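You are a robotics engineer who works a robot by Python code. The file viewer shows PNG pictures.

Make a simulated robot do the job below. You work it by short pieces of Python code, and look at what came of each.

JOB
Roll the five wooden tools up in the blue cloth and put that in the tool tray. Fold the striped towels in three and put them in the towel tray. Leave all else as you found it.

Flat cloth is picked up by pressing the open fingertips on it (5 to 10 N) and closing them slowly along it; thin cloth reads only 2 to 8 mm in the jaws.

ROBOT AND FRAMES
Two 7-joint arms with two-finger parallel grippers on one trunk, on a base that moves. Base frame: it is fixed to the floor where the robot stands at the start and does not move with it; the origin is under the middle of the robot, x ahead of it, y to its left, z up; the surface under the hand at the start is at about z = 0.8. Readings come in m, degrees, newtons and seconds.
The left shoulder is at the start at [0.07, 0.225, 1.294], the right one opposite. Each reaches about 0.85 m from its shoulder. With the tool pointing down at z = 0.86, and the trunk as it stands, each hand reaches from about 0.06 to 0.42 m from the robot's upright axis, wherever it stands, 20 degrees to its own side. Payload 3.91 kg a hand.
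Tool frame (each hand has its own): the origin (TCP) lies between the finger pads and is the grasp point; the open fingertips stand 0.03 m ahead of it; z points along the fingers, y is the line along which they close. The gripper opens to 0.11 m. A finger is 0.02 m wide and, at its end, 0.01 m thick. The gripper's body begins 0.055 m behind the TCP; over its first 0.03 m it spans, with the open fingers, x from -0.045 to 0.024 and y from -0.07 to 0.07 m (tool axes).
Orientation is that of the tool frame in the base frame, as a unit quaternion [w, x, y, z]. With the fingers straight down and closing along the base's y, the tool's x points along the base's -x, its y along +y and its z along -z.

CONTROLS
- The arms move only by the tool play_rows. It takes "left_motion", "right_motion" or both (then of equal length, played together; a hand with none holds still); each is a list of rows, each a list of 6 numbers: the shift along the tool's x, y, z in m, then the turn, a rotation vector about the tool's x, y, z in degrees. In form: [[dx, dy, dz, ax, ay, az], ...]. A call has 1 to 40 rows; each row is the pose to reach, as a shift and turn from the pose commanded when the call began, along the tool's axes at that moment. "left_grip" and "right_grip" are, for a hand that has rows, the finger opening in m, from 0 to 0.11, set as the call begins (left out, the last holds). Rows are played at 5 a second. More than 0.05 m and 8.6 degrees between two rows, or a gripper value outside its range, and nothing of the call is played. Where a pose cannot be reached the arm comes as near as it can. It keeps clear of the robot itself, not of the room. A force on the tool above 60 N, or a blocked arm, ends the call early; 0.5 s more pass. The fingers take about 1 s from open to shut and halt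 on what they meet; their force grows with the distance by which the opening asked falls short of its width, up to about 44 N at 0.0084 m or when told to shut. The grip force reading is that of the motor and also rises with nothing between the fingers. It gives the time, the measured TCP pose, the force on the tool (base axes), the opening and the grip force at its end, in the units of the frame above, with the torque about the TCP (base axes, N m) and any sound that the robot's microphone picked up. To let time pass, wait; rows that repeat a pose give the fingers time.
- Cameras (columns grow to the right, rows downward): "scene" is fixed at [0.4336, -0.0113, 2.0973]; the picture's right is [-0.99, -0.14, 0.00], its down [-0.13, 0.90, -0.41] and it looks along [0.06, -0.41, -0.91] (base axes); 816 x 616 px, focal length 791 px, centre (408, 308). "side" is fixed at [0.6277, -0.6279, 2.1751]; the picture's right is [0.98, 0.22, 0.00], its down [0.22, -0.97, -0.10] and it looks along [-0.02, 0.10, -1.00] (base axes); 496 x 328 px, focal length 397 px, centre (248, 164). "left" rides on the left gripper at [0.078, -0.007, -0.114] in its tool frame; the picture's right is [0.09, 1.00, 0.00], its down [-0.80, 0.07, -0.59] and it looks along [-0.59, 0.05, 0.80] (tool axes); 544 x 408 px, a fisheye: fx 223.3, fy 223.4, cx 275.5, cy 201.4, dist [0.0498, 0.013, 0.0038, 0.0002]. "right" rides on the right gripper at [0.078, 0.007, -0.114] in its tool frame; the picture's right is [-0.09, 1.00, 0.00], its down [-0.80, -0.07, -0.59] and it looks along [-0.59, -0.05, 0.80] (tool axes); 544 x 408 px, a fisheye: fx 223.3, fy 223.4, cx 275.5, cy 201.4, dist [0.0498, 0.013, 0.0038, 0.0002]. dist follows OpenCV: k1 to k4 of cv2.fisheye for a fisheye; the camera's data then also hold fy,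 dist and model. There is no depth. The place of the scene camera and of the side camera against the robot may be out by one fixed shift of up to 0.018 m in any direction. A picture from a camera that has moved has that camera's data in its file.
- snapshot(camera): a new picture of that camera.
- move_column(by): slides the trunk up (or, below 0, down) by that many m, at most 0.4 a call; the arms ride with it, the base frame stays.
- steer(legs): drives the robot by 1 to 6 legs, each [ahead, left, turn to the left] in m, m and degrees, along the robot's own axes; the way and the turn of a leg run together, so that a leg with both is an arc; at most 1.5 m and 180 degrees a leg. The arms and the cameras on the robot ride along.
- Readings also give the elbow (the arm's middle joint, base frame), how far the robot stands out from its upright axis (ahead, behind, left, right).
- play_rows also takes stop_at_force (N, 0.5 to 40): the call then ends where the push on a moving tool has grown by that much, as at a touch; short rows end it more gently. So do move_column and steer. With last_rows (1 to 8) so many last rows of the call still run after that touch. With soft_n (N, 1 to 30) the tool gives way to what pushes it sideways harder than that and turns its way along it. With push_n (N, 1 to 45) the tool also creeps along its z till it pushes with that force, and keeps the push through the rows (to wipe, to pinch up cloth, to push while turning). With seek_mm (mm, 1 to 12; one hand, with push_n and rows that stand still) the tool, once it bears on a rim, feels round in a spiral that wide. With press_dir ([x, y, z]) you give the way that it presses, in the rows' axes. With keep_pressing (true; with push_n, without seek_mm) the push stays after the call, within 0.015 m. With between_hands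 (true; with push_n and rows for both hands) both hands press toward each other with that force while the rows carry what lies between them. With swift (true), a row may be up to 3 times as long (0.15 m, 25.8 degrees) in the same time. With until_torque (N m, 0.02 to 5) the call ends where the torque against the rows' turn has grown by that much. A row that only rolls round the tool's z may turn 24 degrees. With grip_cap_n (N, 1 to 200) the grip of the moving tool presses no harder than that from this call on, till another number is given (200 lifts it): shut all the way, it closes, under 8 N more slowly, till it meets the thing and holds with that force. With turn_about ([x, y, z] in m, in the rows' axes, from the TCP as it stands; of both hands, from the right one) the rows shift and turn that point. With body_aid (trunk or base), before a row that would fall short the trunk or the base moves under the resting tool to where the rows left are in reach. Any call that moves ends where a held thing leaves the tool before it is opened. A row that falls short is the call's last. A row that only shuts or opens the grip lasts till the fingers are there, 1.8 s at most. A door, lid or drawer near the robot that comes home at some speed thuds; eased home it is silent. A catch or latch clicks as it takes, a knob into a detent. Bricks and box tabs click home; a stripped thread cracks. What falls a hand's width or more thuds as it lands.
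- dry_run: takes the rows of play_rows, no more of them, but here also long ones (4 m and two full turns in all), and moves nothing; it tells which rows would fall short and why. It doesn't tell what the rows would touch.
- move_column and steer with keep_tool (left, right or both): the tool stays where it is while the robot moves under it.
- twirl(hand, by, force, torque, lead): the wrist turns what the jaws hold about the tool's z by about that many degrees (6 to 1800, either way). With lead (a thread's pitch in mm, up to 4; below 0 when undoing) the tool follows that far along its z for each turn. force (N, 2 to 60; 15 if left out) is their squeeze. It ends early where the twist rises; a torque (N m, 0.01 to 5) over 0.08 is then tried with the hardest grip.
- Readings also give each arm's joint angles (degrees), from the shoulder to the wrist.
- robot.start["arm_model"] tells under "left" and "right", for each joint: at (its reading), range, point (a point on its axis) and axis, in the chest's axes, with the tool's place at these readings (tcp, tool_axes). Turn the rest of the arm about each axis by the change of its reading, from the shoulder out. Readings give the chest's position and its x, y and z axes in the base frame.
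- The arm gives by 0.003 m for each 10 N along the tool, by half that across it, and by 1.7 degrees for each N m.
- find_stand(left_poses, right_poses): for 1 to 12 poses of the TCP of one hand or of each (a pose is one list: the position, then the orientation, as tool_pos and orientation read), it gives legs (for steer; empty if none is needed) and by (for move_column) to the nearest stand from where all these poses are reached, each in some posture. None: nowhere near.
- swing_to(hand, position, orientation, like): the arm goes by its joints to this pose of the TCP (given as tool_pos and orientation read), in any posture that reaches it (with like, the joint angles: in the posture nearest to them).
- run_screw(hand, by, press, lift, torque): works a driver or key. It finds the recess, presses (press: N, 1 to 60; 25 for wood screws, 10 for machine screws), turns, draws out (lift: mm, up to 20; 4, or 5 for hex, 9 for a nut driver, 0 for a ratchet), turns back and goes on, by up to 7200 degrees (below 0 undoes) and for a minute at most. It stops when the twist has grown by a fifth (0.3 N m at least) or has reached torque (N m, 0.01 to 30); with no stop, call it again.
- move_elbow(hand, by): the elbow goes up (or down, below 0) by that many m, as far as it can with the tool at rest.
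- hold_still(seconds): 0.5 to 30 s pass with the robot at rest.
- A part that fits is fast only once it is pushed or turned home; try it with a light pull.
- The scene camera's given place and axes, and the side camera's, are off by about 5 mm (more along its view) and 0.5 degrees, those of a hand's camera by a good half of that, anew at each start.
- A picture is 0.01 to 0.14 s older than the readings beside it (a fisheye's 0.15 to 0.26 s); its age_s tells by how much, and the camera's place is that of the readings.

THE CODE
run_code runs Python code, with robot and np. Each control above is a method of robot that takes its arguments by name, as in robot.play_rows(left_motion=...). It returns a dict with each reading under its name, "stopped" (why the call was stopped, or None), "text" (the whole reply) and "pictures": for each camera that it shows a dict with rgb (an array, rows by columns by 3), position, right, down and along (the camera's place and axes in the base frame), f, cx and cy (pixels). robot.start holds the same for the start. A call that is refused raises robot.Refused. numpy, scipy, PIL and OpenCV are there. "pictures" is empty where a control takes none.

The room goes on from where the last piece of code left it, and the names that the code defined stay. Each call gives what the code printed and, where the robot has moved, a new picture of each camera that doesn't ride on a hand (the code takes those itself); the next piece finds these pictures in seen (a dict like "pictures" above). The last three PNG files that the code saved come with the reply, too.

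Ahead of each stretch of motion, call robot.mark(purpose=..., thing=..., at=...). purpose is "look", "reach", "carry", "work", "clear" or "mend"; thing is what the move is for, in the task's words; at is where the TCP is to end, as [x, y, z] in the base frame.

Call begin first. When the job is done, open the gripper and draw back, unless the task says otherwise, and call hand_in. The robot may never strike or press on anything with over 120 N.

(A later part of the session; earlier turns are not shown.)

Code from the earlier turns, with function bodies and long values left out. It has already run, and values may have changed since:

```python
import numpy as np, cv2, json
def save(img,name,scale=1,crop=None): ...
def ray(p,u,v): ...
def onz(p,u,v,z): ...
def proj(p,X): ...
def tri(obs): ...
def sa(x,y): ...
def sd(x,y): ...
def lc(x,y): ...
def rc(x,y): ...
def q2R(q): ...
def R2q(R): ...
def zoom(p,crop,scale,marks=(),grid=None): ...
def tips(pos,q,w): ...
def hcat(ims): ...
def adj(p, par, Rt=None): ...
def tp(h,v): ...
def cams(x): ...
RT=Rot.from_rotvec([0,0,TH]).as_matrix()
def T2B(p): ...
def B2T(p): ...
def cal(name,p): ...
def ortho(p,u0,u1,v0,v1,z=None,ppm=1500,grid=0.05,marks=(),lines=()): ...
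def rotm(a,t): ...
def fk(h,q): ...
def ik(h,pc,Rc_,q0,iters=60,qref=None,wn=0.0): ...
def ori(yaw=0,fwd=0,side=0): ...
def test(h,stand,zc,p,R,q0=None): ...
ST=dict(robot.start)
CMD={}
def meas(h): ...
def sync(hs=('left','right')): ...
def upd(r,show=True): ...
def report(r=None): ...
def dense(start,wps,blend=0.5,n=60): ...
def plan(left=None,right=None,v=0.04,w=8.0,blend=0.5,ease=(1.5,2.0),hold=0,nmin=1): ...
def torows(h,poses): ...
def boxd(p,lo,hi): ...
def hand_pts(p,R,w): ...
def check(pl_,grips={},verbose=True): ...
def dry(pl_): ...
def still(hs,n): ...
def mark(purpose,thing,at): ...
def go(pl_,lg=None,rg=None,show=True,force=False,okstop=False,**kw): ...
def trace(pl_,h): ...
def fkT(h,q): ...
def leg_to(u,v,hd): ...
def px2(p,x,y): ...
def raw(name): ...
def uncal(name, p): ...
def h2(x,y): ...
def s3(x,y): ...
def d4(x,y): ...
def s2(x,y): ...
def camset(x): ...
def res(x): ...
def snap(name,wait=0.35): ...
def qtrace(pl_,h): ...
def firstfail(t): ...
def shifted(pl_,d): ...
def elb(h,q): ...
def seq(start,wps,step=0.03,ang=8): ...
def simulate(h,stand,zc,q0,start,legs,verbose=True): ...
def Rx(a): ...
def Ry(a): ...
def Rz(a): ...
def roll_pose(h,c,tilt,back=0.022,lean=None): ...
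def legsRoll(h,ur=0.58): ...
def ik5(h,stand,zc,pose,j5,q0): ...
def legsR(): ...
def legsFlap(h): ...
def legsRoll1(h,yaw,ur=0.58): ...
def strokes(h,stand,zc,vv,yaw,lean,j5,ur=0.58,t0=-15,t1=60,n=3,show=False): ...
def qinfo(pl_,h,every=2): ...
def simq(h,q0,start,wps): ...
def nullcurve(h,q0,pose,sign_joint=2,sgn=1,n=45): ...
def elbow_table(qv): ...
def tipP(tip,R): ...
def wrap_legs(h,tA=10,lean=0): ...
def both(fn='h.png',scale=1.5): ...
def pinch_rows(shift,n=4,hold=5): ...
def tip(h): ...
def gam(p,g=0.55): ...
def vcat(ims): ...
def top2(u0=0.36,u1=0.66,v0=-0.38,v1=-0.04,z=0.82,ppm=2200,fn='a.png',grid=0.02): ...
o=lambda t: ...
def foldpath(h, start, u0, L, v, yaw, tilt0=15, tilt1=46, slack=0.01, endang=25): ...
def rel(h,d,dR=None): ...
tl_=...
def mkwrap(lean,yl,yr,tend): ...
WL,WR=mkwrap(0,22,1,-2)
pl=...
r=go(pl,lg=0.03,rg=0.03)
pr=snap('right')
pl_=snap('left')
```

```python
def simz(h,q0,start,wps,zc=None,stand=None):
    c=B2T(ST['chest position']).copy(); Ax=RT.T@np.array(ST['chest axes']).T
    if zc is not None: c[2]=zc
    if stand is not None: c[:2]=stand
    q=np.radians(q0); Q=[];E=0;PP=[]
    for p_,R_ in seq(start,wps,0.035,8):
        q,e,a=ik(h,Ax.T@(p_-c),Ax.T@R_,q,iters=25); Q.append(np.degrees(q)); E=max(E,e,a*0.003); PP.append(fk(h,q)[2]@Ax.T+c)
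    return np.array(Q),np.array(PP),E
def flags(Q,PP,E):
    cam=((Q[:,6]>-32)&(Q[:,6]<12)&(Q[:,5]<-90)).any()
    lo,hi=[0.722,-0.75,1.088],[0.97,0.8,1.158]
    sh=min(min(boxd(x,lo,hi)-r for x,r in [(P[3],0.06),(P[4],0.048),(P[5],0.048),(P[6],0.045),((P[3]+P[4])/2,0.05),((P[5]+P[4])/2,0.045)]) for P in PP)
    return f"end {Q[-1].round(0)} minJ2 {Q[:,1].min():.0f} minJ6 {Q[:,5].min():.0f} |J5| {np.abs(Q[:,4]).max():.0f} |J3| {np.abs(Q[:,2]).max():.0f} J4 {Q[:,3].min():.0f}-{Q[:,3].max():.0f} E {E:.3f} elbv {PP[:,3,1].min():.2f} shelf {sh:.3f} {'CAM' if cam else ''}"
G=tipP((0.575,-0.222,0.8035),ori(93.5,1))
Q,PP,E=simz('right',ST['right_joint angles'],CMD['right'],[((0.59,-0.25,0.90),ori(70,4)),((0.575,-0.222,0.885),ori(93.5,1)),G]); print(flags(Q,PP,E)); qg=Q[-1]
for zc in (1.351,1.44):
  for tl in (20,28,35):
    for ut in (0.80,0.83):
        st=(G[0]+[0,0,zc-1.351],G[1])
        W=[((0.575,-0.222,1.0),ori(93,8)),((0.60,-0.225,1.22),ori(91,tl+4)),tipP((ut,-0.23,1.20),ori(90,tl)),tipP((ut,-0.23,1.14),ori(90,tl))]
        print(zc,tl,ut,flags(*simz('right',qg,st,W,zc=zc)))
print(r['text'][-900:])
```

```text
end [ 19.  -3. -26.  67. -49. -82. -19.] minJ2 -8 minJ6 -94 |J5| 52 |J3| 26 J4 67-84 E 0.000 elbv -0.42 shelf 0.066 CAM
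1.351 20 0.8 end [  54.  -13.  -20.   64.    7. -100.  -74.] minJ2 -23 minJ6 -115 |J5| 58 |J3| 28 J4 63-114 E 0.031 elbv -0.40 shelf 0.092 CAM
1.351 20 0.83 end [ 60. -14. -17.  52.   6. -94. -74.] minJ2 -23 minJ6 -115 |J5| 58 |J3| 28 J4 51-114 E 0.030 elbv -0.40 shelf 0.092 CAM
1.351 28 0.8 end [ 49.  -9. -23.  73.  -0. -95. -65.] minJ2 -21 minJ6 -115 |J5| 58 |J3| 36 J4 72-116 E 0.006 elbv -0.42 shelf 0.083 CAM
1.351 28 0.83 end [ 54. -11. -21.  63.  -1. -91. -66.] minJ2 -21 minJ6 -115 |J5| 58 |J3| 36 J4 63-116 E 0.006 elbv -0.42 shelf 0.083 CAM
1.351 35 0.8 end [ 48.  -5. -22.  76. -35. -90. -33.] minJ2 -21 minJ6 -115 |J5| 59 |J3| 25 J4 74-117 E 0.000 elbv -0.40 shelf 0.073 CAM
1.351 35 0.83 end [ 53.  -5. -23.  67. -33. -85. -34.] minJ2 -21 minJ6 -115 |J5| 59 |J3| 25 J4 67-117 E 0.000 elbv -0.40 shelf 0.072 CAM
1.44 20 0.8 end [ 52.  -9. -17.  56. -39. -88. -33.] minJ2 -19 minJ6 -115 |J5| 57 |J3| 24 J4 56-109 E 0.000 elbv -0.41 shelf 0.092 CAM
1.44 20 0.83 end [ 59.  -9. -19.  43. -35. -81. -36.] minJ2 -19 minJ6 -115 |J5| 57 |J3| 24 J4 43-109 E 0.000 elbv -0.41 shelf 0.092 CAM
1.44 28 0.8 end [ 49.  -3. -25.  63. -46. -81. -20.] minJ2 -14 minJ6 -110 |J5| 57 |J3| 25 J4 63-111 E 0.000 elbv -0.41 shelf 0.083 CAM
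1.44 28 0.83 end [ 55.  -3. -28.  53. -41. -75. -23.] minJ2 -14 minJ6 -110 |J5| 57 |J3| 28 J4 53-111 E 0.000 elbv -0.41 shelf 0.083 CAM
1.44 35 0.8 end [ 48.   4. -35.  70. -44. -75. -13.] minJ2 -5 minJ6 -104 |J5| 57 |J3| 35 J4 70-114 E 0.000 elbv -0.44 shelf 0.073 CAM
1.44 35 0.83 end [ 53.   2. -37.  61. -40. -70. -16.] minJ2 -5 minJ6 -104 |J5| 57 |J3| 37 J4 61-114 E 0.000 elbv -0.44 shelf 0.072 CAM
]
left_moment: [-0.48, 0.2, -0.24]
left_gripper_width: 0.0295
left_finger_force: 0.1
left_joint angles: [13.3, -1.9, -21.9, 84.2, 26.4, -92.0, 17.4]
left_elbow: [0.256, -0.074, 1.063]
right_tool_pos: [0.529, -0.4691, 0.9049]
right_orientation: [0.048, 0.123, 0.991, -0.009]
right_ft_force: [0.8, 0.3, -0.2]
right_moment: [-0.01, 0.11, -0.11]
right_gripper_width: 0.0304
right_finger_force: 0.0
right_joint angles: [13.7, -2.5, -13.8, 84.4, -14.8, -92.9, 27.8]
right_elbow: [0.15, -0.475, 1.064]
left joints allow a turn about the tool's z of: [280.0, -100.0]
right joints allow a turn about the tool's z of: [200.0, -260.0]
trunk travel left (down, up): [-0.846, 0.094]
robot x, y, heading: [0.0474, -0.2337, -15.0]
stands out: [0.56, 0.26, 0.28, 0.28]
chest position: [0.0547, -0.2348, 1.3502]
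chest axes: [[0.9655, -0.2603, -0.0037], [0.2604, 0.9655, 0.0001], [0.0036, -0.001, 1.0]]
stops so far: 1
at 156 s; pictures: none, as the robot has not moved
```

```python
for h,yaw,ymid in(('right',-86.5,-60),('left',93.5,70)):
    G=tipP((0.575,-0.222,0.8035),ori(yaw,1)); vm=-0.25 if h=='right' else -0.19
    Q,PP,E=simz(h,ST[h+'_joint angles'],CMD[h],[((0.59,vm,0.90),ori(ymid,4)),((0.575,-0.222,0.885),ori(yaw,1)),G]); print(h,flags(Q,PP,E)); qg=Q[-1]
    y2=yaw-3.5
    for zc in (1.351,1.44):
      for tl,sd in ((22,0),(30,0),(36,0)):
        for ut in (0.81,):
            st=(G[0]+[0,0,zc-1.351],G[1])
            W=[((0.585,-0.222,1.0),ori(yaw,14)),((0.62,-0.225,1.21),ori(y2,tl+10)),tipP((ut,-0.23,1.20),ori(y2,tl+2)),tipP((ut,-0.23,1.14),ori(y2,tl))]
            print('   ',zc,tl,ut,flags(*simz(h,qg,st,W,zc=zc)))
```

```text
right end [ 12.  -9. -31.  72.  28. -85.  90.] minJ2 -9 minJ6 -94 |J5| 29 |J3| 34 J4 72-86 E 0.000 elbv -0.42 shelf 0.066 
    1.351 22 0.81 end [ 55. -13. -21.  62.  14. -97. 100.] minJ2 -13 minJ6 -115 |J5| 35 |J3| 50 J4 62-112 E 0.000 elbv -0.47 shelf 0.090 
    1.351 30 0.81 end [ 50. -10. -28.  69.  28. -92.  92.] minJ2 -10 minJ6 -110 |J5| 36 |J3| 54 J4 69-115 E 0.000 elbv -0.49 shelf 0.080 
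    1.351 36 0.81 end [ 46.  -8. -31.  75.  28. -88.  94.] minJ2 -8 minJ6 -106 |J5| 36 |J3| 59 J4 75-117 E 0.000 elbv -0.50 shelf 0.071 
    1.44 22 0.81 end [ 48. -14. -22.  57.  28. -86.  88.] minJ2 -14 minJ6 -104 |J5| 40 |J3| 55 J4 57-110 E 0.000 elbv -0.48 shelf 0.090 
    1.44 30 0.81 end [ 42. -12. -26.  66.  29. -80.  90.] minJ2 -12 minJ6 -98 |J5| 42 |J3| 62 J4 66-113 E 0.000 elbv -0.51 shelf 0.080 
    1.44 36 0.81 end [ 38.  -9. -29.  71.  29. -76.  92.] minJ2 -9 minJ6 -93 |J5| 46 |J3| 69 J4 71-114 E 0.000 elbv -0.53 shelf 0.071 
left end [ 15. -19. -28.  62.  56. -79.  71.] minJ2 -19 minJ6 -94 |J5| 61 |J3| 40 J4 62-83 E 0.000 elbv -0.09 shelf 0.071 
    1.351 22 0.81 end [ 58. -16. -24.  56.  17. -95. 102.] minJ2 -16 minJ6 -115 |J5| 78 |J3| 69 J4 56-108 E 0.000 elbv -0.08 shelf 0.090 
    1.351 30 0.81 end [ 55. -17. -31.  59.  49. -88.  76.] minJ2 -17 minJ6 -115 |J5| 78 |J3| 72 J4 59-109 E 0.000 elbv -0.08 shelf 0.080 
    1.351 36 0.81 end [ 51. -19. -31.  63.  58. -81.  68.] minJ2 -19 minJ6 -114 |J5| 78 |J3| 81 J4 63-109 E 0.000 elbv -0.09 shelf 0.071 
    1.44 22 0.81 end [ 54. -23. -20.  44.  46. -79.  73.] minJ2 -23 minJ6 -114 |J5| 84 |J3| 76 J4 44-100 E 0.000 elbv -0.11 shelf 0.090 
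    1.44 30 0.81 end [ 47. -23. -22.  54.  51. -72.  68.] minJ2 -23 minJ6 -107 |J5| 84 |J3| 82 J4 54-103 E 0.000 elbv -0.11 shelf 0.080 
    1.44 36 0.81 end [ 41. -21. -25.  61.  49. -67.  71.] minJ2 -21 minJ6 -101 |J5| 84 |J3| 87 J4 61-105 E 0.000 elbv -0.10 shelf 0.071
at 156 s; pictures: none, as the robot has not moved
```

```python
nc=nullcurve('right',ST['right_joint angles'],CMD['right'],sign_joint=2,sgn=-1,n=12)
h='right'; yaw=-86.5; y2=-90
G=tipP((0.575,-0.222,0.8035),ori(yaw,1))
for q0,el in nc[1::2]:
    Q,PP,E=simz(h,q0,CMD[h],[((0.59,-0.25,0.90),ori(-60,4)),((0.575,-0.222,0.885),ori(yaw,1)),G]); print(q0.round(0),el.round(3),'\n   ',flags(Q,PP,E)); qg=Q[-1]
    for tl in (22,30):
        W=[((0.585,-0.222,1.0),ori(yaw,14)),((0.62,-0.225,1.21),ori(y2,tl+10)),tipP((0.81,-0.23,1.20),ori(y2,tl+2)),tipP((0.81,-0.23,1.14),ori(y2,tl))]
        print('      ',tl,flags(*simz(h,qg,G,W)))
```

```text
[ 14.  -2. -15.  84.  -8. -92.  22.] [ 0.27  -0.419  1.065] 
    end [ 12. -11. -31.  71.  34. -84.  84.] minJ2 -11 minJ6 -94 |J5| 36 |J3| 35 J4 71-85 E 0.000 elbv -0.42 shelf 0.066 
       22 end [ 55. -13. -21.  62.  13. -97. 102.] minJ2 -13 minJ6 -115 |J5| 44 |J3| 54 J4 62-112 E 0.000 elbv -0.47 shelf 0.090 
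       30 end [ 51. -11. -29.  68.  34. -92.  86.] minJ2 -11 minJ6 -111 |J5| 44 |J3| 58 J4 68-114 E 0.000 elbv -0.49 shelf 0.080 
[ 14.  -2. -17.  84.  -1. -92.  17.] [ 0.269 -0.419  1.064] 
    end [ 13. -12. -30.  69.  41. -84.  78.] minJ2 -12 minJ6 -95 |J5| 42 |J3| 36 J4 69-85 E 0.000 elbv -0.42 shelf 0.066 
       22 end [ 55. -13. -21.  62.  13. -97. 102.] minJ2 -13 minJ6 -115 |J5| 52 |J3| 57 J4 62-112 E 0.000 elbv -0.48 shelf 0.090 
       30 end [ 52. -12. -29.  67.  41. -91.  80.] minJ2 -12 minJ6 -112 |J5| 52 |J3| 62 J4 67-114 E 0.000 elbv -0.50 shelf 0.080 
[ 14.  -2. -18.  84.   6. -92.  11.] [ 0.27  -0.419  1.065] 
    end [ 13. -13. -30.  68.  47. -83.  72.] minJ2 -13 minJ6 -95 |J5| 49 |J3| 38 J4 68-85 E 0.000 elbv -0.42 shelf 0.066 
       22 end [ 55. -13. -21.  62.  13. -97. 102.] minJ2 -13 minJ6 -115 |J5| 60 |J3| 60 J4 62-112 E 0.000 elbv -0.48 shelf 0.090 
       30 end [ 52. -13. -29.  65.  48. -91.  73.] minJ2 -13 minJ6 -114 |J5| 60 |J3| 66 J4 65-113 E 0.000 elbv -0.50 shelf 0.080 
[ 14.  -2. -20.  84.  14. -92.   5.] [ 0.271 -0.418  1.065] 
    end [ 13. -15. -29.  66.  52. -81.  66.] minJ2 -15 minJ6 -95 |J5| 55 |J3| 38 J4 66-84 E 0.000 elbv -0.42 shelf 0.066 CAM
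       22 end [ 55. -13. -21.  62.  13. -97. 102.] minJ2 -13 minJ6 -115 |J5| 69 |J3| 64 J4 62-112 E 0.000 elbv -0.48 shelf 0.090 
       30 end [ 53. -14. -29.  64.  53. -90.  69.] minJ2 -14 minJ6 -115 |J5| 69 |J3| 69 J4 64-112 E 0.000 elbv -0.50 shelf 0.080 
[ 15.  -2. -21.  83.  21. -92.  -0.] [ 0.273 -0.417  1.066] 
    end [ 14. -17. -27.  65.  58. -79.  60.] minJ2 -17 minJ6 -95 |J5| 62 |J3| 39 J4 65-83 E 0.000 elbv -0.42 shelf 0.066 CAM
       22 end [ 55. -13. -21.  62.  13. -97. 102.] minJ2 -13 minJ6 -115 |J5| 78 |J3| 67 J4 62-112 E 0.000 elbv -0.48 shelf 0.090 
       30 end [ 53. -14. -29.  64.  53. -90.  69.] minJ2 -14 minJ6 -115 |J5| 78 |J3| 70 J4 64-112 E 0.000 elbv -0.50 shelf 0.080 
[ 15.  -2. -22.  83.  28. -92.  -6.] [ 0.275 -0.416  1.067] 
    end [ 14. -19. -25.  63.  62. -77.  54.] minJ2 -19 minJ6 -95 |J5| 69 |J3| 39 J4 63-82 E 0.000 elbv -0.41 shelf 0.066 CAM
       22 end [ 55. -13. -21.  62.  13. -97. 102.] minJ2 -16 minJ6 -115 |J5| 84 |J3| 67 J4 62-112 E 0.000 elbv -0.48 shelf 0.090 
       30 end [ 53. -14. -29.  64.  53. -90.  69.] minJ2 -16 minJ6 -115 |J5| 84 |J3| 70 J4 64-112 E 0.000 elbv -0.50 shelf 0.080
at 156 s; pictures: none, as the robot has not moved
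```

```python
h='right'
def Rg(az,tilt,lean): return Rz(az)@Ry(-tilt)@ori(-90,0,-lean)
for lean in (0,10,18,26):
    G=tipP((0.575,-0.222,0.8035+0.01*np.sin(np.radians(lean))),Rg(3.5,1,lean))
    Q,PP,E=simz(h,ST['right_joint angles'],CMD[h],[((0.59,-0.25,0.90),ori(-60,4,-lean*0.8)),(G[0]+[0,0,0.052],G[1]),G]); print(lean,flags(Q,PP,E)); qg=Q[-1]
    for tl in (24,32):
        W=[((0.585,-0.222,1.0),Rg(3,14,lean)),((0.62,-0.225,1.21),Rg(0,tl+10,lean)),tipP((0.81,-0.23,1.20),Rg(0,tl+2,lean)),tipP((0.81,-0.23,1.14),Rg(0,tl,lean))]
        print('      ',tl,flags(*simz(h,qg,G,W)))
```

```text
0 end [ 12.  -9. -30.  72.  28. -85.  90.] minJ2 -9 minJ6 -94 |J5| 29 |J3| 34 J4 72-86 E 0.000 elbv -0.42 shelf 0.066 
       24 end [ 54. -12. -25.  63.  27. -96.  91.] minJ2 -12 minJ6 -115 |J5| 36 |J3| 51 J4 63-113 E 0.000 elbv -0.47 shelf 0.088 
       32 end [ 49.  -9. -29.  72.  27. -91.  93.] minJ2 -9 minJ6 -109 |J5| 36 |J3| 55 J4 72-116 E 0.000 elbv -0.49 shelf 0.077 
10 end [ 18.  -7. -44.  66.  30. -89.  99.] minJ2 -7 minJ6 -99 |J5| 31 |J3| 45 J4 66-85 E 0.000 elbv -0.43 shelf 0.068 
       24 end [ 58. -10. -29.  59.  -1. -98. 120.] minJ2 -10 minJ6 -115 |J5| 37 |J3| 60 J4 59-111 E 0.009 elbv -0.47 shelf 0.085 
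       32 end [ 54.  -6. -39.  67.  19. -95. 109.] minJ2 -6 minJ6 -115 |J5| 37 |J3| 65 J4 67-112 E 0.000 elbv -0.49 shelf 0.075 
18 end [ 24.  -7. -52.  60.  31. -93. 105.] minJ2 -7 minJ6 -102 |J5| 32 |J3| 54 J4 60-85 E 0.000 elbv -0.44 shelf 0.069 
       24 end [  63.  -11.  -37.   52.   -1. -100.  125.] minJ2 -11 minJ6 -115 |J5| 37 |J3| 66 J4 52-109 E 0.021 elbv -0.47 shelf 0.080 
       32 end [ 59.  -6. -42.  62.  -1. -97. 131.] minJ2 -6 minJ6 -115 |J5| 37 |J3| 67 J4 62-111 E 0.013 elbv -0.49 shelf 0.070 
26 end [ 28. -10. -60.  52.  31. -96. 110.] minJ2 -10 minJ6 -106 |J5| 32 |J3| 63 J4 52-85 E 0.000 elbv -0.45 shelf 0.070 
       24 end [  67.  -14.  -44.   43.    5. -101.  123.] minJ2 -14 minJ6 -115 |J5| 36 |J3| 70 J4 43-107 E 0.036 elbv -0.48 shelf 0.073 
       32 end [  64.   -9.  -49.   54.   -1. -100.  135.] minJ2 -9 minJ6 -115 |J5| 36 |J3| 70 J4 54-108 E 0.028 elbv -0.49 shelf 0.063
at 156 s; pictures: none, as the robot has not moved
```

```python
h='right'
G=tipP((0.575,-0.225,0.8035),Rg(3.5,2,0))
for name,W in (('a',[((0.60,-0.30,0.905),ori(-25,22)),((0.585,-0.26,0.90),ori(-80,20))]),
               ('b',[((0.60,-0.31,0.90),ori(-15,28)),((0.585,-0.28,0.90),ori(-86,26))]),
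               ('c',[((0.57,-0.32,0.90),ori(-30,18)),((0.56,-0.29,0.90),ori(-86,14))]),
               ('d',[((0.60,-0.32,0.90),ori(-40,8,-12)),((0.575,-0.27,0.90),ori(-86,6,-12))])):
    Q,PP,E=simz(h,ST['right_joint angles'],CMD[h],W+[(G[0]+[0,0,0.052],G[1]),G]); print(name,flags(Q,PP,E),PP[-1,3].round(3))
# two-handed alternative
for h,v,yaw in(('left',-0.155,-86.5),('right',-0.29,93.5)):
    G2=tipP((0.575,v,0.8035),ori(yaw,2))
    Q,PP,E=simz(h,ST[h+'_joint angles'],CMD[h],[((0.60,v,0.90),ori(yaw*0.2,16)),((0.585,v,0.90),ori(yaw*0.9,14)),(G2[0]+[0,0,0.052],G2[1]),G2]); print(h,flags(Q,PP,E),PP[-1,3].round(3))
```

```text
a end [ 11. -10. -31.  72.  32. -84.  86.] minJ2 -10 minJ6 -90 |J5| 35 |J3| 38 J4 72-99 E 0.000 elbv -0.48 shelf 0.083  [ 0.253 -0.376  1.065]
b end [ 11. -11. -31.  71.  37. -83.  81.] minJ2 -11 minJ6 -89 |J5| 42 |J3| 38 J4 71-101 E 0.000 elbv -0.50 shelf 0.092  [ 0.254 -0.371  1.067]
c end [ 11.  -9. -31.  73.  29. -84.  89.] minJ2 -9 minJ6 -92 |J5| 32 |J3| 35 J4 73-103 E 0.000 elbv -0.47 shelf 0.086  [ 0.252 -0.379  1.065]
d end [ 11.  -9. -31.  73.  27. -84.  91.] minJ2 -9 minJ6 -99 |J5| 30 |J3| 46 J4 73-89 E 0.000 elbv -0.47 shelf 0.071  [ 0.252 -0.381  1.064]
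left end [ 10.  -1. -22.  78. -22. -86. -42.] minJ2 -3 minJ6 -94 |J5| 24 |J3| 33 J4 78-94 E 0.000 elbv -0.01 shelf 0.078  [0.249 0.001 1.057]
right end [ 15.   3. -19.  74. -57. -82. -19.] minJ2 -5 minJ6 -93 |J5| 62 |J3| 24 J4 74-94 E 0.000 elbv -0.46 shelf 0.087 CAM [ 0.275 -0.443  1.066]
at 156 s; pictures: none, as the robot has not moved
```

```python
def simst(h,q0,start,wps,stand,hd,zc=1.351,step=0.035):
    Rh=Rz(hd); c=np.array([stand[0],stand[1],zc])+Rh@np.array([0.007,0,0])
    q=np.radians(q0); Q=[];E=0;PP=[]
    for p_,R_ in seq(start,wps,step,8):
        q,e,a=ik(h,Rh.T@(p_-c),Rh.T@R_,q,iters=25); Q.append(np.degrees(q)); E=max(E,e,a*0.003); PP.append(fk(h,q)[2]@Rh.T+c)
    return np.array(Q),np.array(PP),E
S0=np.array([0.106,-0.213])
def ride(pose,S1,hd,dz=0):
    Rh=Rz(hd); return (np.array([S1[0],S1[1],dz])+Rh@(pose[0]-np.array([S0[0],S0[1],0])),Rh@pose[1])
h='left'
for S1,hd in(((0.106,-0.213),-12),((0.115,-0.24),-12),((0.115,-0.25),-8),((0.115,-0.30),0)):
    st=ride(CMD[h],S1,hd); print(S1,hd,st[0].round(3),ride(CMD['right'],S1,hd)[0].round(3))
    for yaw in (93.5,-86.5):
        G=tipP((0.575,-0.222,0.8035),ori(yaw,2))
        Q,PP,E=simst(h,ST[h+'_joint angles'],st,[((0.60,-0.222,0.90),ori(yaw*0.25,14)),((0.585,-0.222,0.895),ori(yaw*0.9,10)),(G[0]+[0,0,0.045],G[1]),G],S1,hd); print('  ',yaw,flags(Q,PP,E)); qg=Q[-1]
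        y2=yaw-3.5
        for tl in (26,34):
            W=[((0.585,-0.222,1.0),ori(yaw,18)),((0.62,-0.225,1.21),ori(y2,tl+14)),tipP((0.81,-0.23,1.20),ori(y2,tl+4)),tipP((0.81,-0.23,1.14),ori(y2,tl))]
            print('       ',tl,flags(*simst(h,qg,G,W,S1,hd)))
```

```text
(0.106, -0.213) -12 [ 0.638 -0.218  0.899] [ 0.6   -0.423  0.905]
   93.5 end [  9. -11. -23.  75.  62. -81.  68.] minJ2 -11 minJ6 -92 |J5| 69 |J3| 37 J4 75-93 E 0.000 elbv -0.08 shelf 0.088 
        26 end [  49.    0.  -26.   76.   31. -101.   94.] minJ2 -5 minJ6 -115 |J5| 82 |J3| 71 J4 76-122 E 0.000 elbv -0.06 shelf 0.085 
        34 end [ 50.   2. -36.  76.  65. -96.  69.] minJ2 -5 minJ6 -114 |J5| 82 |J3| 80 J4 76-122 E 0.000 elbv -0.06 shelf 0.074 
   -86.5 end [  6.   0. -19.  83. -16. -86. -39.] minJ2 -0 minJ6 -93 |J5| 24 |J3| 31 J4 83-96 E 0.000 elbv -0.03 shelf 0.071 
        26 end [  46.   -3.  -12.   78.  -18. -100.  -49.] minJ2 -3 minJ6 -114 |J5| 19 |J3| 27 J4 78-123 E 0.000 elbv -0.07 shelf 0.085 
        34 end [ 43.   2. -18.  84. -19. -95. -44.] minJ2 2 minJ6 -108 |J5| 20 |J3| 32 J4 84-125 E 0.000 elbv -0.05 shelf 0.074 CAM
(0.115, -0.24) -12 [ 0.647 -0.245  0.899] [ 0.609 -0.45   0.905]
   93.5 end [  6.  -8. -22.  80.  63. -83.  65.] minJ2 -8 minJ6 -93 |J5| 68 |J3| 36 J4 80-98 E 0.000 elbv -0.09 shelf 0.083 
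        26 end [  45.    3.  -24.   82.   27. -103.   95.] minJ2 -1 minJ6 -115 |J5| 79 |J3| 68 J4 82-127 E 0.000 elbv -0.07 shelf 0.085 
        34 end [ 47.   7. -36.  83.  64. -99.  70.] minJ2 -1 minJ6 -112 |J5| 79 |J3| 75 J4 83-128 E 0.000 elbv -0.06 shelf 0.074 
   -86.5 end [  2.   2. -16.  87. -16. -87. -42.] minJ2 0 minJ6 -93 |J5| 24 |J3| 28 J4 87-100 E 0.000 elbv -0.06 shelf 0.064 
        26 end [  43.   -1.  -10.   83.  -17. -102.  -53.] minJ2 -2 minJ6 -114 |J5| 19 |J3| 23 J4 83-128 E 0.000 elbv -0.09 shelf 0.085 
        34 end [ 39.   3. -14.  90. -19. -96. -47.] minJ2 3 minJ6 -108 |J5| 21 |J3| 28 J4 90-130 E 0.000 elbv -0.07 shelf 0.074 CAM
(0.115, -0.25) -8 [ 0.646 -0.217  0.899] [ 0.623 -0.425  0.905]
   93.5 end [  7. -10. -24.  77.  62. -82.  64.] minJ2 -10 minJ6 -94 |J5| 68 |J3| 37 J4 77-95 E 0.000 elbv -0.10 shelf 0.093 
        26 end [  49.   -0.  -28.   77.   38. -101.   85.] minJ2 -4 minJ6 -115 |J5| 79 |J3| 70 J4 77-124 E 0.000 elbv -0.08 shelf 0.085 
        34 end [ 48.   1. -35.  79.  64. -96.  67.] minJ2 -4 minJ6 -112 |J5| 79 |J3| 77 J4 79-125 E 0.000 elbv -0.07 shelf 0.074 
   -86.5 end [  4.   1. -19.  85. -18. -87. -42.] minJ2 -0 minJ6 -91 |J5| 24 |J3| 29 J4 85-98 E 0.000 elbv -0.06 shelf 0.063 
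        26 end [  45.   -4.  -12.   79.  -19. -101.  -52.] minJ2 -4 minJ6 -113 |J5| 20 |J3| 25 J4 79-125 E 0.000 elbv -0.09 shelf 0.085 
        34 end [ 41.   1. -17.  86. -20. -95. -47.] minJ2 0 minJ6 -106 |J5| 22 |J3| 30 J4 86-128 E 0.000 elbv -0.07 shelf 0.074 CAM
(0.115, -0.3) 0 [ 0.637 -0.194  0.899] [ 0.642 -0.402  0.906]
   93.5 end [  9. -11. -24.  75.  59. -82.  60.] minJ2 -11 minJ6 -95 |J5| 65 |J3| 35 J4 75-93 E 0.000 elbv -0.14 shelf 0.105 
        26 end [ 53.  -8. -29.  67.  55. -98.  64.] minJ2 -8 minJ6 -115 |J5| 77 |J3| 66 J4 67-120 E 0.000 elbv -0.12 shelf 0.085 
        34 end [ 48.  -8. -30.  74.  60. -90.  60.] minJ2 -8 minJ6 -108 |J5| 77 |J3| 71 J4 74-124 E 0.000 elbv -0.12 shelf 0.074 
   -86.5 end [  7.  -0. -19.  82. -22. -86. -45.] minJ2 -1 minJ6 -91 |J5| 23 |J3| 28 J4 82-95 E 0.000 elbv -0.09 shelf 0.068 
        26 end [ 48.  -8. -12.  74. -22. -98. -54.] minJ2 -9 minJ6 -110 |J5| 25 |J3| 22 J4 74-124 E 0.000 elbv -0.12 shelf 0.085 
        34 end [ 43.  -3. -17.  81. -24. -92. -49.] minJ2 -4 minJ6 -102 |J5| 26 |J3| 26 J4 81-127 E 0.000 elbv -0.10 shelf 0.074
at 156 s; pictures: none, as the robot has not moved
```

```python
mark('reach','rolled-up cloth with the tools',(0.575,-0.222,0.834))
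r=robot.steer(legs=[[0,0,-12]]); upd(r); print(r['stopped']); sync()
print(ST['robot x, y, heading'])
ps=snap('scene'); pd=snap('side'); pl_=snap('left'); pr=snap('right')
hcat([ortho(gam(pl_,0.7),0.50,0.68,-0.38,-0.06,z=0.825,ppm=2700,grid=0.02),ortho(gam(ps,0.7),0.50,0.68,-0.38,-0.06,z=0.825,ppm=2700,grid=0.02)]).save('a.png')
both('b.png')
```

```text
l p [ 0.6388 -0.2123  0.8989] z [ 0.1  -0.02 -1.  ] y [-0.17  0.98 -0.03] F [ 0.2  2.3 -0.3] w 0.0295 gf 0.1 q [ 13  -2 -22  84  26 -92  17] elb [ 0.3  -0.04  1.06]
r p [ 0.6013 -0.4185  0.9053] z [ 0.09 -0.02 -1.  ] y [ 0.19  0.98 -0.  ] F [ 0.7  0.8 -0.3] w 0.0304 gf 0.0 q [ 14  -3 -14  84 -15 -93  28] elb [ 0.22 -0.45  1.06]
t 156.8 chest [ 0.114 -0.213  1.35 ]
   stops so far : 1
None
[0.0485, -0.2327, -26.8]
at 157 s; pictures: scene, side, a.png, b.png
```

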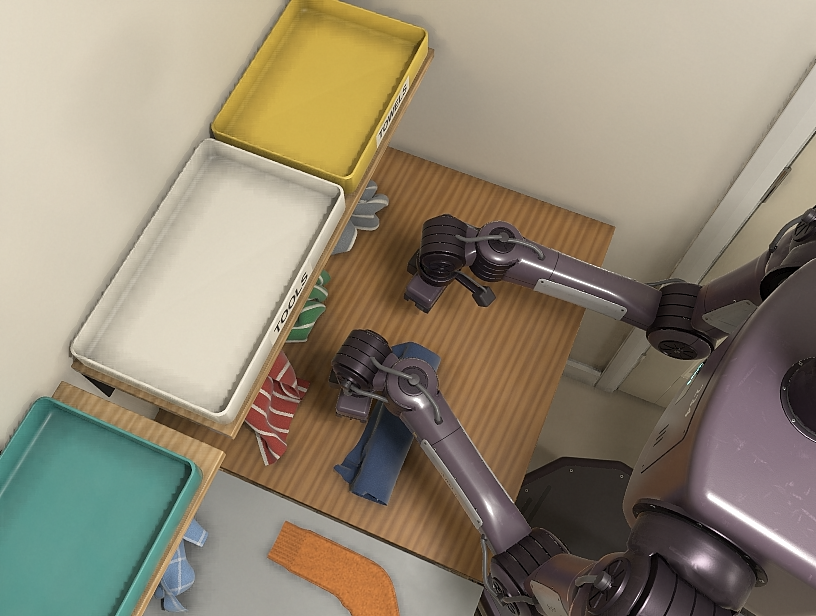

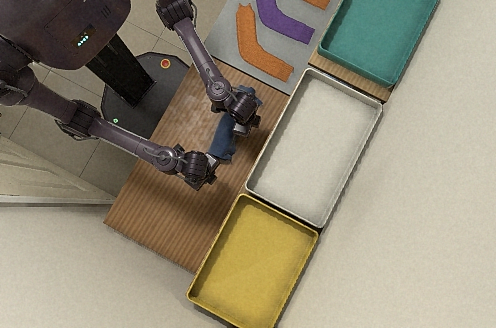

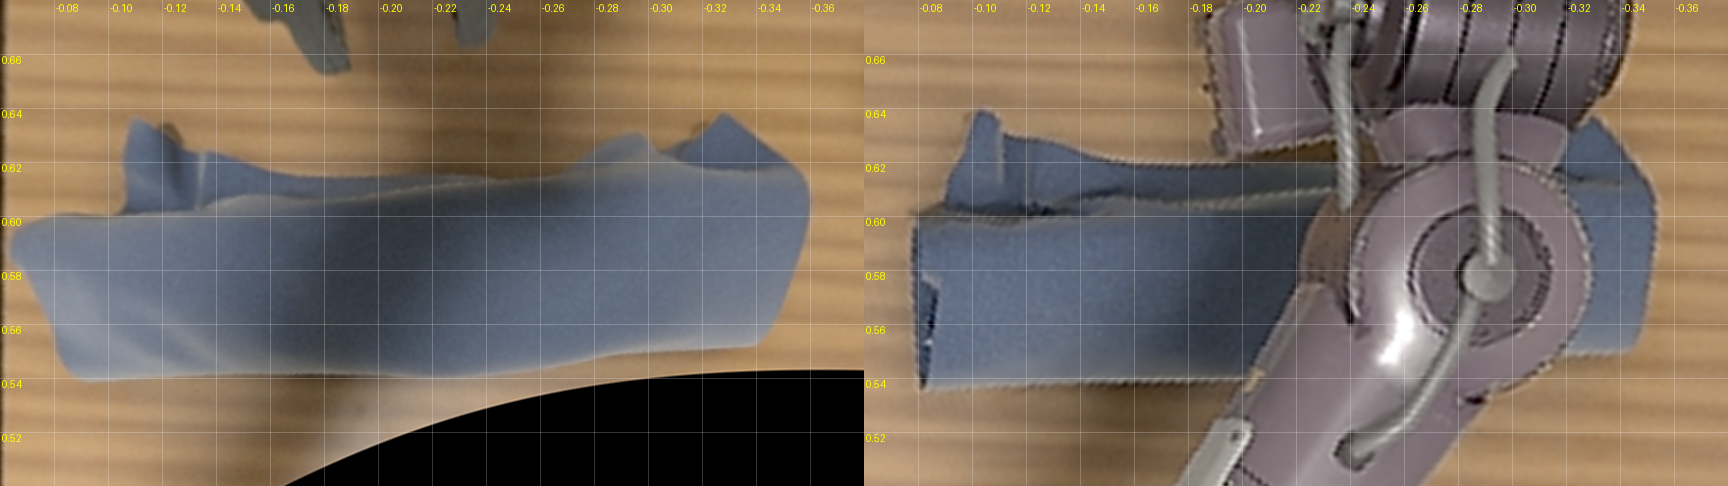

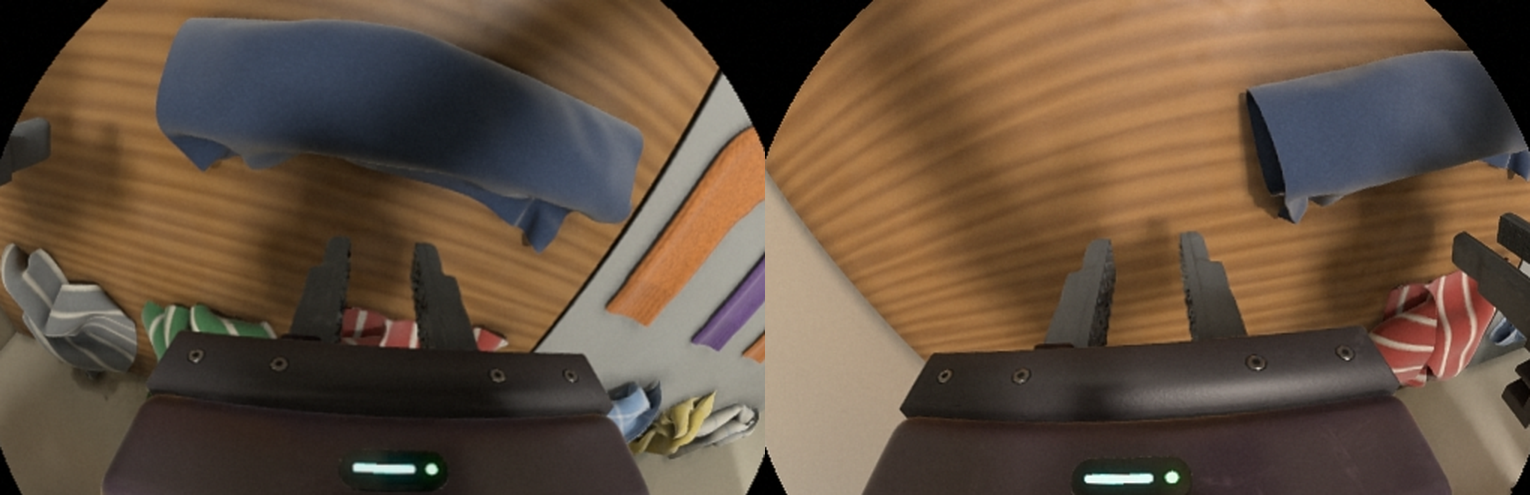

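```python
G=tipP((0.578,-0.223,0.8045),ori(-86.5,1.5))
pl=plan(left=[((0.615,-0.217,0.903),ori(-18,15)),((0.585,-0.222,0.898),ori(-76,9)),(G[0]+[0,0,0.042],G[1]),G],
        right=[((0.61,-0.44,0.906),ori(-8,12)),((0.625,-0.465,0.908),ori(-4,22)),((0.635,-0.475,0.91),ori(-2,30)),((0.637,-0.477,0.91),ori(-2,32))],v=0.028,w=8.2,blend=[0.5,0.5,0.35])
check(pl,{'left':0.10}); qinfo(pl,'left',2); qinfo(pl,'right',5)
for p,R in pl['left']: print((p+R[:,2]*0.03).round(3),end=' ')
print(dry(pl))
```

```text
check left 15 rows {'shelf': 0.061, 'wall': 0.427, 'back': 0.279, 'body_z': 0.088, 'tip_z': 0.003, 'err': 0.0} q_end [  7.  -1. -19.  82. -16. -87. -40.]
 check right 15 rows {'shelf': 0.093, 'wall': 0.179, 'back': 0.298, 'body_z': 0.142, 'tip_z': 0.074, 'err': 0.0} q_end [  7.   7. -10.  91. -18. -63.  20.]
     0 [ 13.  -1. -23.  85.  25. -91.  16.] elb [ 0.306 -0.034  1.062]  
     2 [ 10.   3. -28.  90.  20. -89.  10.] elb [ 0.293 -0.011  1.057]  
     4 [  8.   5. -28.  93.  13. -88.   1.] elb [0.284 0.    1.055]  
     6 [  6.   5. -27.  95.   6. -88.  -9.] elb [0.277 0.003 1.054]  
     8 [  6.   4. -25.  95.  -2. -89. -19.] elb [ 0.273 -0.001  1.053]  
     10 [  5.   2. -22.  94. -10. -91. -30.] elb [ 0.27  -0.009  1.052] CAM 
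     12 [  6.  -2. -18.  87. -17. -92. -40.] elb [ 0.272 -0.028  1.054]  
     14 [  7.  -1. -19.  82. -16. -87. -40.] elb [ 0.276 -0.024  1.054]  
     0 [ 14.  -2. -13.  84. -15. -92.  27.] elb [ 0.225 -0.446  1.065]  
     5 [ 11.  -0.  -9.  87. -18. -83.  23.] elb [ 0.21  -0.455  1.061]  
     10 [  9.   3.  -9.  89. -19. -74.  21.] elb [ 0.196 -0.469  1.058]  
     14 [  7.   7. -10.  91. -18. -63.  20.] elb [ 0.179 -0.487  1.057]  
[ 0.639 -0.213  0.87 ] [ 0.634 -0.214  0.871] [ 0.629 -0.215  0.872] [ 0.624 -0.217  0.873] [ 0.619 -0.218  0.873] [ 0.614 -0.219  0.872] [ 0.609 -0.219  0.872] [ 0.605 -0.22   0.871] [ 0.6   -0.221  0.87 ] [ 0.595 -0.221  0.868] [ 0.59  -0.222  0.865] [ 0.584 -0.223  0.857] [ 0.578 -0.223  0.835] [ 0.578 -0.223  0.813] [ 0.578 -0.223  0.804] every row is in reach
at 157 s; pictures: scene, side
```

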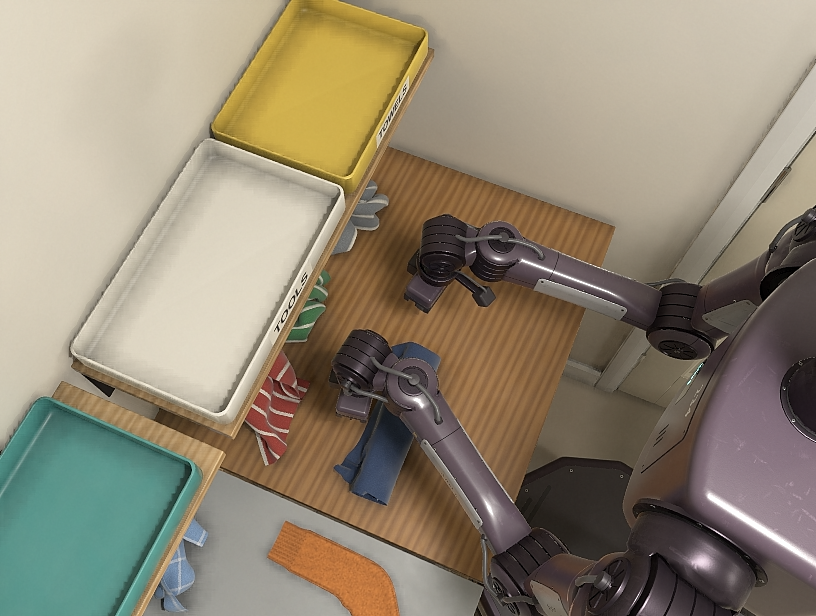

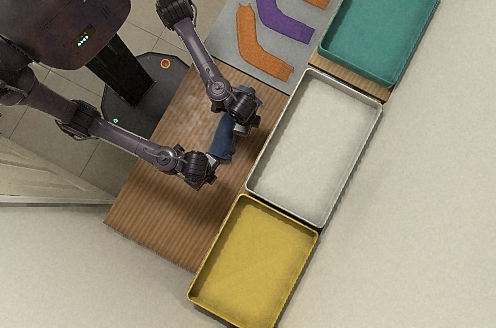

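```python
pl=plan(left=[((0.618,-0.217,0.912),ori(-16,21)),((0.588,-0.222,0.910),ori(-78,15)),(G[0]+[0,0,0.044],G[1]),G],
        right=[((0.61,-0.44,0.906),ori(-8,12)),((0.625,-0.465,0.908),ori(-4,22)),((0.635,-0.475,0.91),ori(-2,30)),((0.637,-0.477,0.91),ori(-2,32))],v=0.026,w=8.2,blend=[0.5,0.5,0.35])
check(pl,{'left':0.10}); Q=qinfo(pl,'left',2)
for p,R in pl['left']: print(hand_pts(p,R,0.1)[0][hand_pts(p,R,0.1)[0][:,2].argmin()].round(3),end=' ')
r=go(pl,lg=0.1)
pl_=snap('left'); zoom(gam(pl_,0.7),(110,20,440,290),3).save('a.png')
```

```text
check left 16 rows {'shelf': 0.063, 'wall': 0.427, 'back': 0.279, 'body_z': 0.088, 'tip_z': 0.003, 'err': 0.0} q_end [  7.  -0. -19.  82. -17. -87. -39.]
 check right 16 rows {'shelf': 0.092, 'wall': 0.179, 'back': 0.298, 'body_z': 0.142, 'tip_z': 0.074, 'err': 0.0} q_end [  7.   7. -10.  91. -18. -63.  20.]
     0 [ 13.  -1. -24.  85.  26. -91.  17.] elb [ 0.306 -0.032  1.062]  
     2 [ 10.   5. -31.  92.  22. -86.  13.] elb [0.294 0.    1.057]  
     4 [  8.   9. -33.  96.  16. -84.   6.] elb [0.288 0.02  1.056]  
     6 [  7.  10. -32.  98.   9. -85.  -4.] elb [0.282 0.026 1.056]  
     8 [  6.   9. -30.  99.   1. -86. -13.] elb [0.279 0.025 1.055]  
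     10 [  5.   7. -27.  98.  -8. -88. -24.] elb [0.274 0.016 1.054]  
     12 [  5.   0. -20.  92. -16. -93. -37.] elb [ 0.269 -0.018  1.053]  
     14 [  7.  -1. -19.  83. -17. -88. -39.] elb [ 0.275 -0.025  1.054]  
     15 [  7.  -0. -19.  82. -17. -87. -39.] elb [ 0.276 -0.023  1.054]  
[ 0.623 -0.155  0.868] [ 0.627 -0.274  0.872] [ 0.616 -0.273  0.873] [ 0.605 -0.272  0.873] [ 0.594 -0.269  0.872] [ 0.583 -0.265  0.87 ] [ 0.573 -0.259  0.869] [ 0.564 -0.253  0.867] [ 0.555 -0.246  0.866] [ 0.547 -0.239  0.865] [ 0.54  -0.232  0.863] [ 0.532 -0.224  0.86 ] [ 0.523 -0.219  0.852] [ 0.518 -0.217  0.831] [ 0.518 -0.217  0.811] [ 0.518 -0.217  0.803] l p [ 0.5772 -0.2242  0.8352] z [ 0.03  0.   -1.  ] y [1.   0.06 0.03] F [0.9 2.3 1.1] w 0.1005 gf 0.0 q [  6   0 -19  83 -18 -87 -39] elb [ 0.27 -0.03  1.05]
r p [ 0.6366 -0.4777  0.9094] z [ 0.53 -0.   -0.85] y [0.03 1.   0.02] F [ 1.   0.8 -2. ] w 0.0304 gf 0.0 q [  6   7 -11  92 -17 -63  20] elb [ 0.18 -0.49  1.06]
t 160.5 chest [ 0.113 -0.214  1.35 ]
   left joints allow a turn about the tool's z of : [260.0, -140.0]
   right joints allow a turn about the tool's z of : [60.0, -310.0]
   stops so far : 1
at 160 s; pictures: scene, side, a.png
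```

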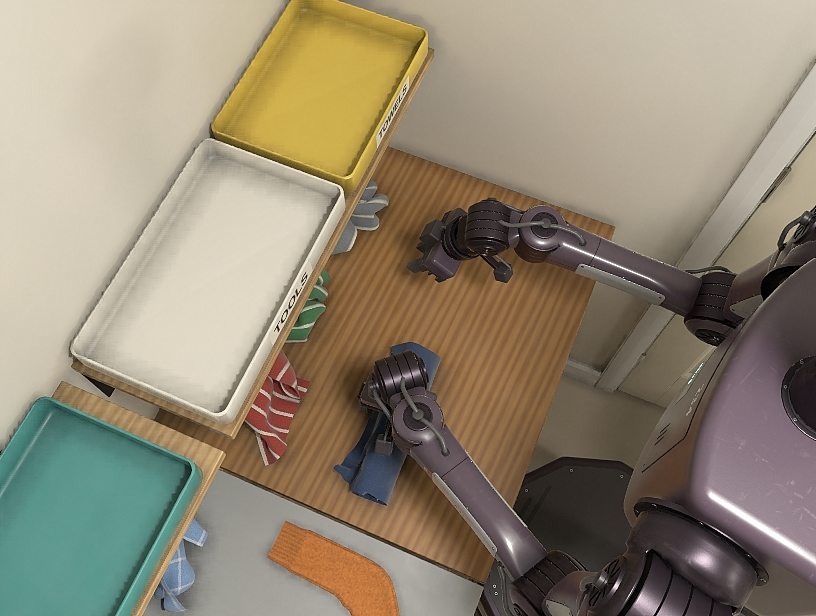

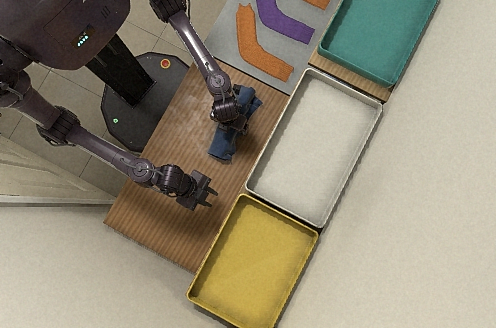

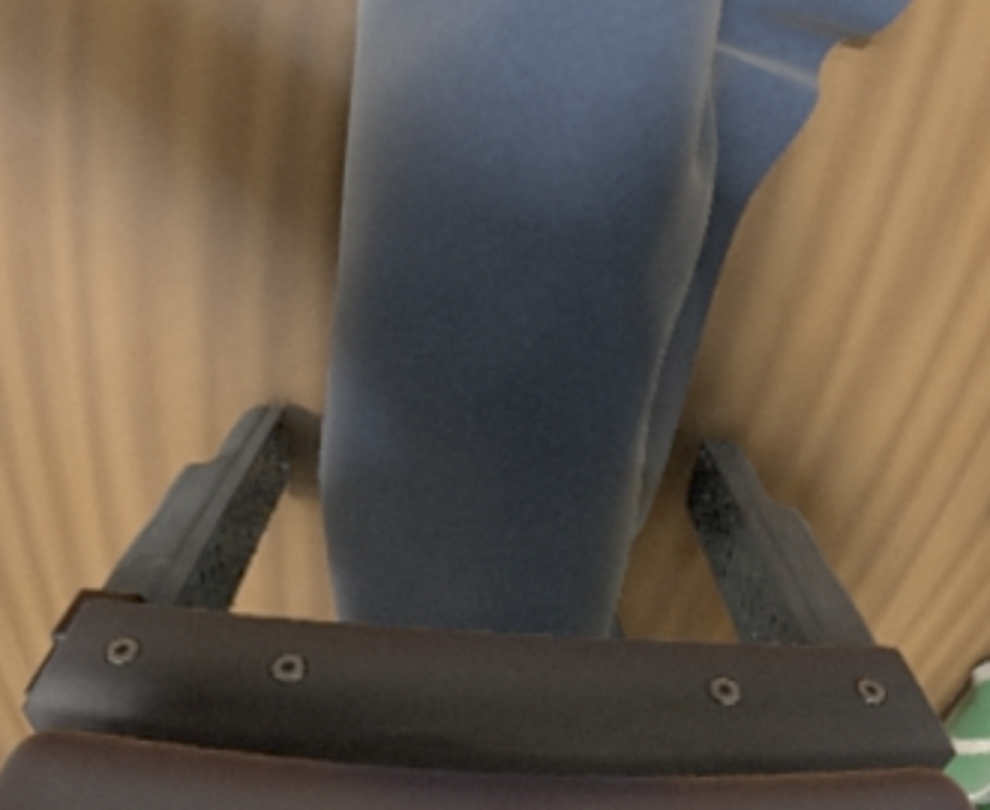

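```python
r=go({'left':[rel('left',(0,0,-0.0012))]*5},lg=0.0,grip_cap_n=28)
pl_=snap('left'); zoom(gam(pl_,0.7),(110,20,440,290),3).save('a.png')
ps=snap('scene'); pd=snap('side')
hcat([ortho(gam(ps,0.9),0.70,0.98,-0.43,-0.03,z=1.158,ppm=2000,grid=0.02),ortho(gam(pd,0.9),0.70,0.98,-0.43,-0.03,z=1.158,ppm=2000,grid=0.02)]).save('b.png')
def carrypath(ut,vt,tl,zt):
    return [tipP((0.580,-0.223,0.86),ori(-86.5,4)),tipP((0.60,-0.224,1.0),ori(-87,17)),tipP((0.645,-0.226,1.14),ori(-89,32)),tipP((0.68,-0.228,1.215),ori(-90,tl+11)),tipP((ut-0.02,vt,1.205),ori(-90,tl+3)),tipP((ut,vt,zt),ori(-90,tl))]
for tl in (24,28):
    pl=plan(left=carrypath(0.825,-0.232,tl,1.16),v=0.036,w=6); check(pl); Q=qinfo(pl,'left',2); print(dry(pl))
```

```text
l p [ 0.5772 -0.2235  0.8338] z [ 0.02 -0.   -1.  ] y [1.   0.06 0.02] F [0.4 2.4 1.1] w 0.0645 gf 0.0 q [  6   0 -18  83 -18 -87 -39] elb [ 0.27 -0.03  1.05]
r p [ 0.6366 -0.4774  0.9096] z [ 0.53 -0.   -0.85] y [0.03 1.   0.02] F [ 0.7  0.9 -2.1] w 0.0304 gf 0.1 q [  6   7 -11  92 -17 -63  20] elb [ 0.18 -0.49  1.06]
t 162.0 chest [ 0.113 -0.214  1.35 ]
   left_mean force : [0.14, 1.62, 1.53]
   right_mean force : [1.09, 0.56, -2.14]
   left joints allow a turn about the tool's z of : [260.0, -140.0]
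   stops so far : 1
 check left 18 rows {'shelf': 0.0, 'wall': 0.45, 'back': 0.096, 'body_z': 0.103, 'tip_z': 0.019, 'err': 0.001} q_end [  52.   -3.  -15.   72.   -1. -101.  -64.]
     0 [  6.  -1. -19.  85. -18. -89. -39.] elb [ 0.273 -0.024  1.054]  
     2 [  5.  -0. -19.  97. -18. -97. -38.] elb [ 0.268 -0.021  1.053]  
     4 [   7.    1.  -21.  107.  -18. -102.  -36.] elb [ 0.278 -0.018  1.054]  
     6 [  12.    2.  -22.  113.  -19. -108.  -36.] elb [ 0.301 -0.02   1.06 ]  
     8 [  18.    1.  -23.  117.  -20. -111.  -36.] elb [ 0.334 -0.028  1.071]  
     10 [  27.   -0.  -22.  116.  -19. -115.  -40.] elb [ 0.373 -0.043  1.092]  
     12 [  40.    3.  -25.  106.   -0. -115.  -55.] elb [ 0.427 -0.04   1.132]  
     14 [  48.   -1.  -19.   89.   -1. -109.  -61.] elb [ 0.452 -0.065  1.163]  
     16 [  52.   -3.  -16.   73.   -1. -103.  -63.] elb [ 0.463 -0.076  1.183]  
     17 [  52.   -3.  -15.   72.   -1. -101.  -64.] elb [ 0.463 -0.077  1.183]  
every row is in reach
 check left 18 rows {'shelf': 0.0, 'wall': 0.45, 'back': 0.098, 'body_z': 0.103, 'tip_z': 0.019, 'err': 0.0} q_end [ 50.  -3. -12.  75. -20. -99. -47.]
     0 [  6.  -1. -19.  85. -18. -89. -39.] elb [ 0.273 -0.024  1.054]  
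     2 [  5.  -0. -19.  97. -18. -97. -38.] elb [ 0.268 -0.021  1.053]  
     4 [   7.    1.  -21.  107.  -18. -102.  -36.] elb [ 0.278 -0.018  1.054]  
     6 [  12.    2.  -22.  113.  -19. -107.  -36.] elb [ 0.301 -0.02   1.06 ]  
     8 [  18.    1.  -23.  117.  -20. -111.  -36.] elb [ 0.333 -0.027  1.071]  
     10 [  27.    1.  -22.  117.  -21. -114.  -38.] elb [ 0.371 -0.04   1.09 ]  
     12 [  36.   -2.  -19.  108.  -21. -113.  -42.] elb [ 0.41  -0.058  1.12 ]  
     14 [  45.   -3.  -14.   91.  -21. -107.  -46.] elb [ 0.442 -0.072  1.154]  
     16 [  50.   -3.  -12.   76.  -20. -100.  -47.] elb [ 0.458 -0.073  1.174]  
     17 [ 50.  -3. -12.  75. -20. -99. -47.] elb [ 0.458 -0.072  1.174]  
every row is in reach
at 163 s; pictures: scene, side, a.png, b.png
```

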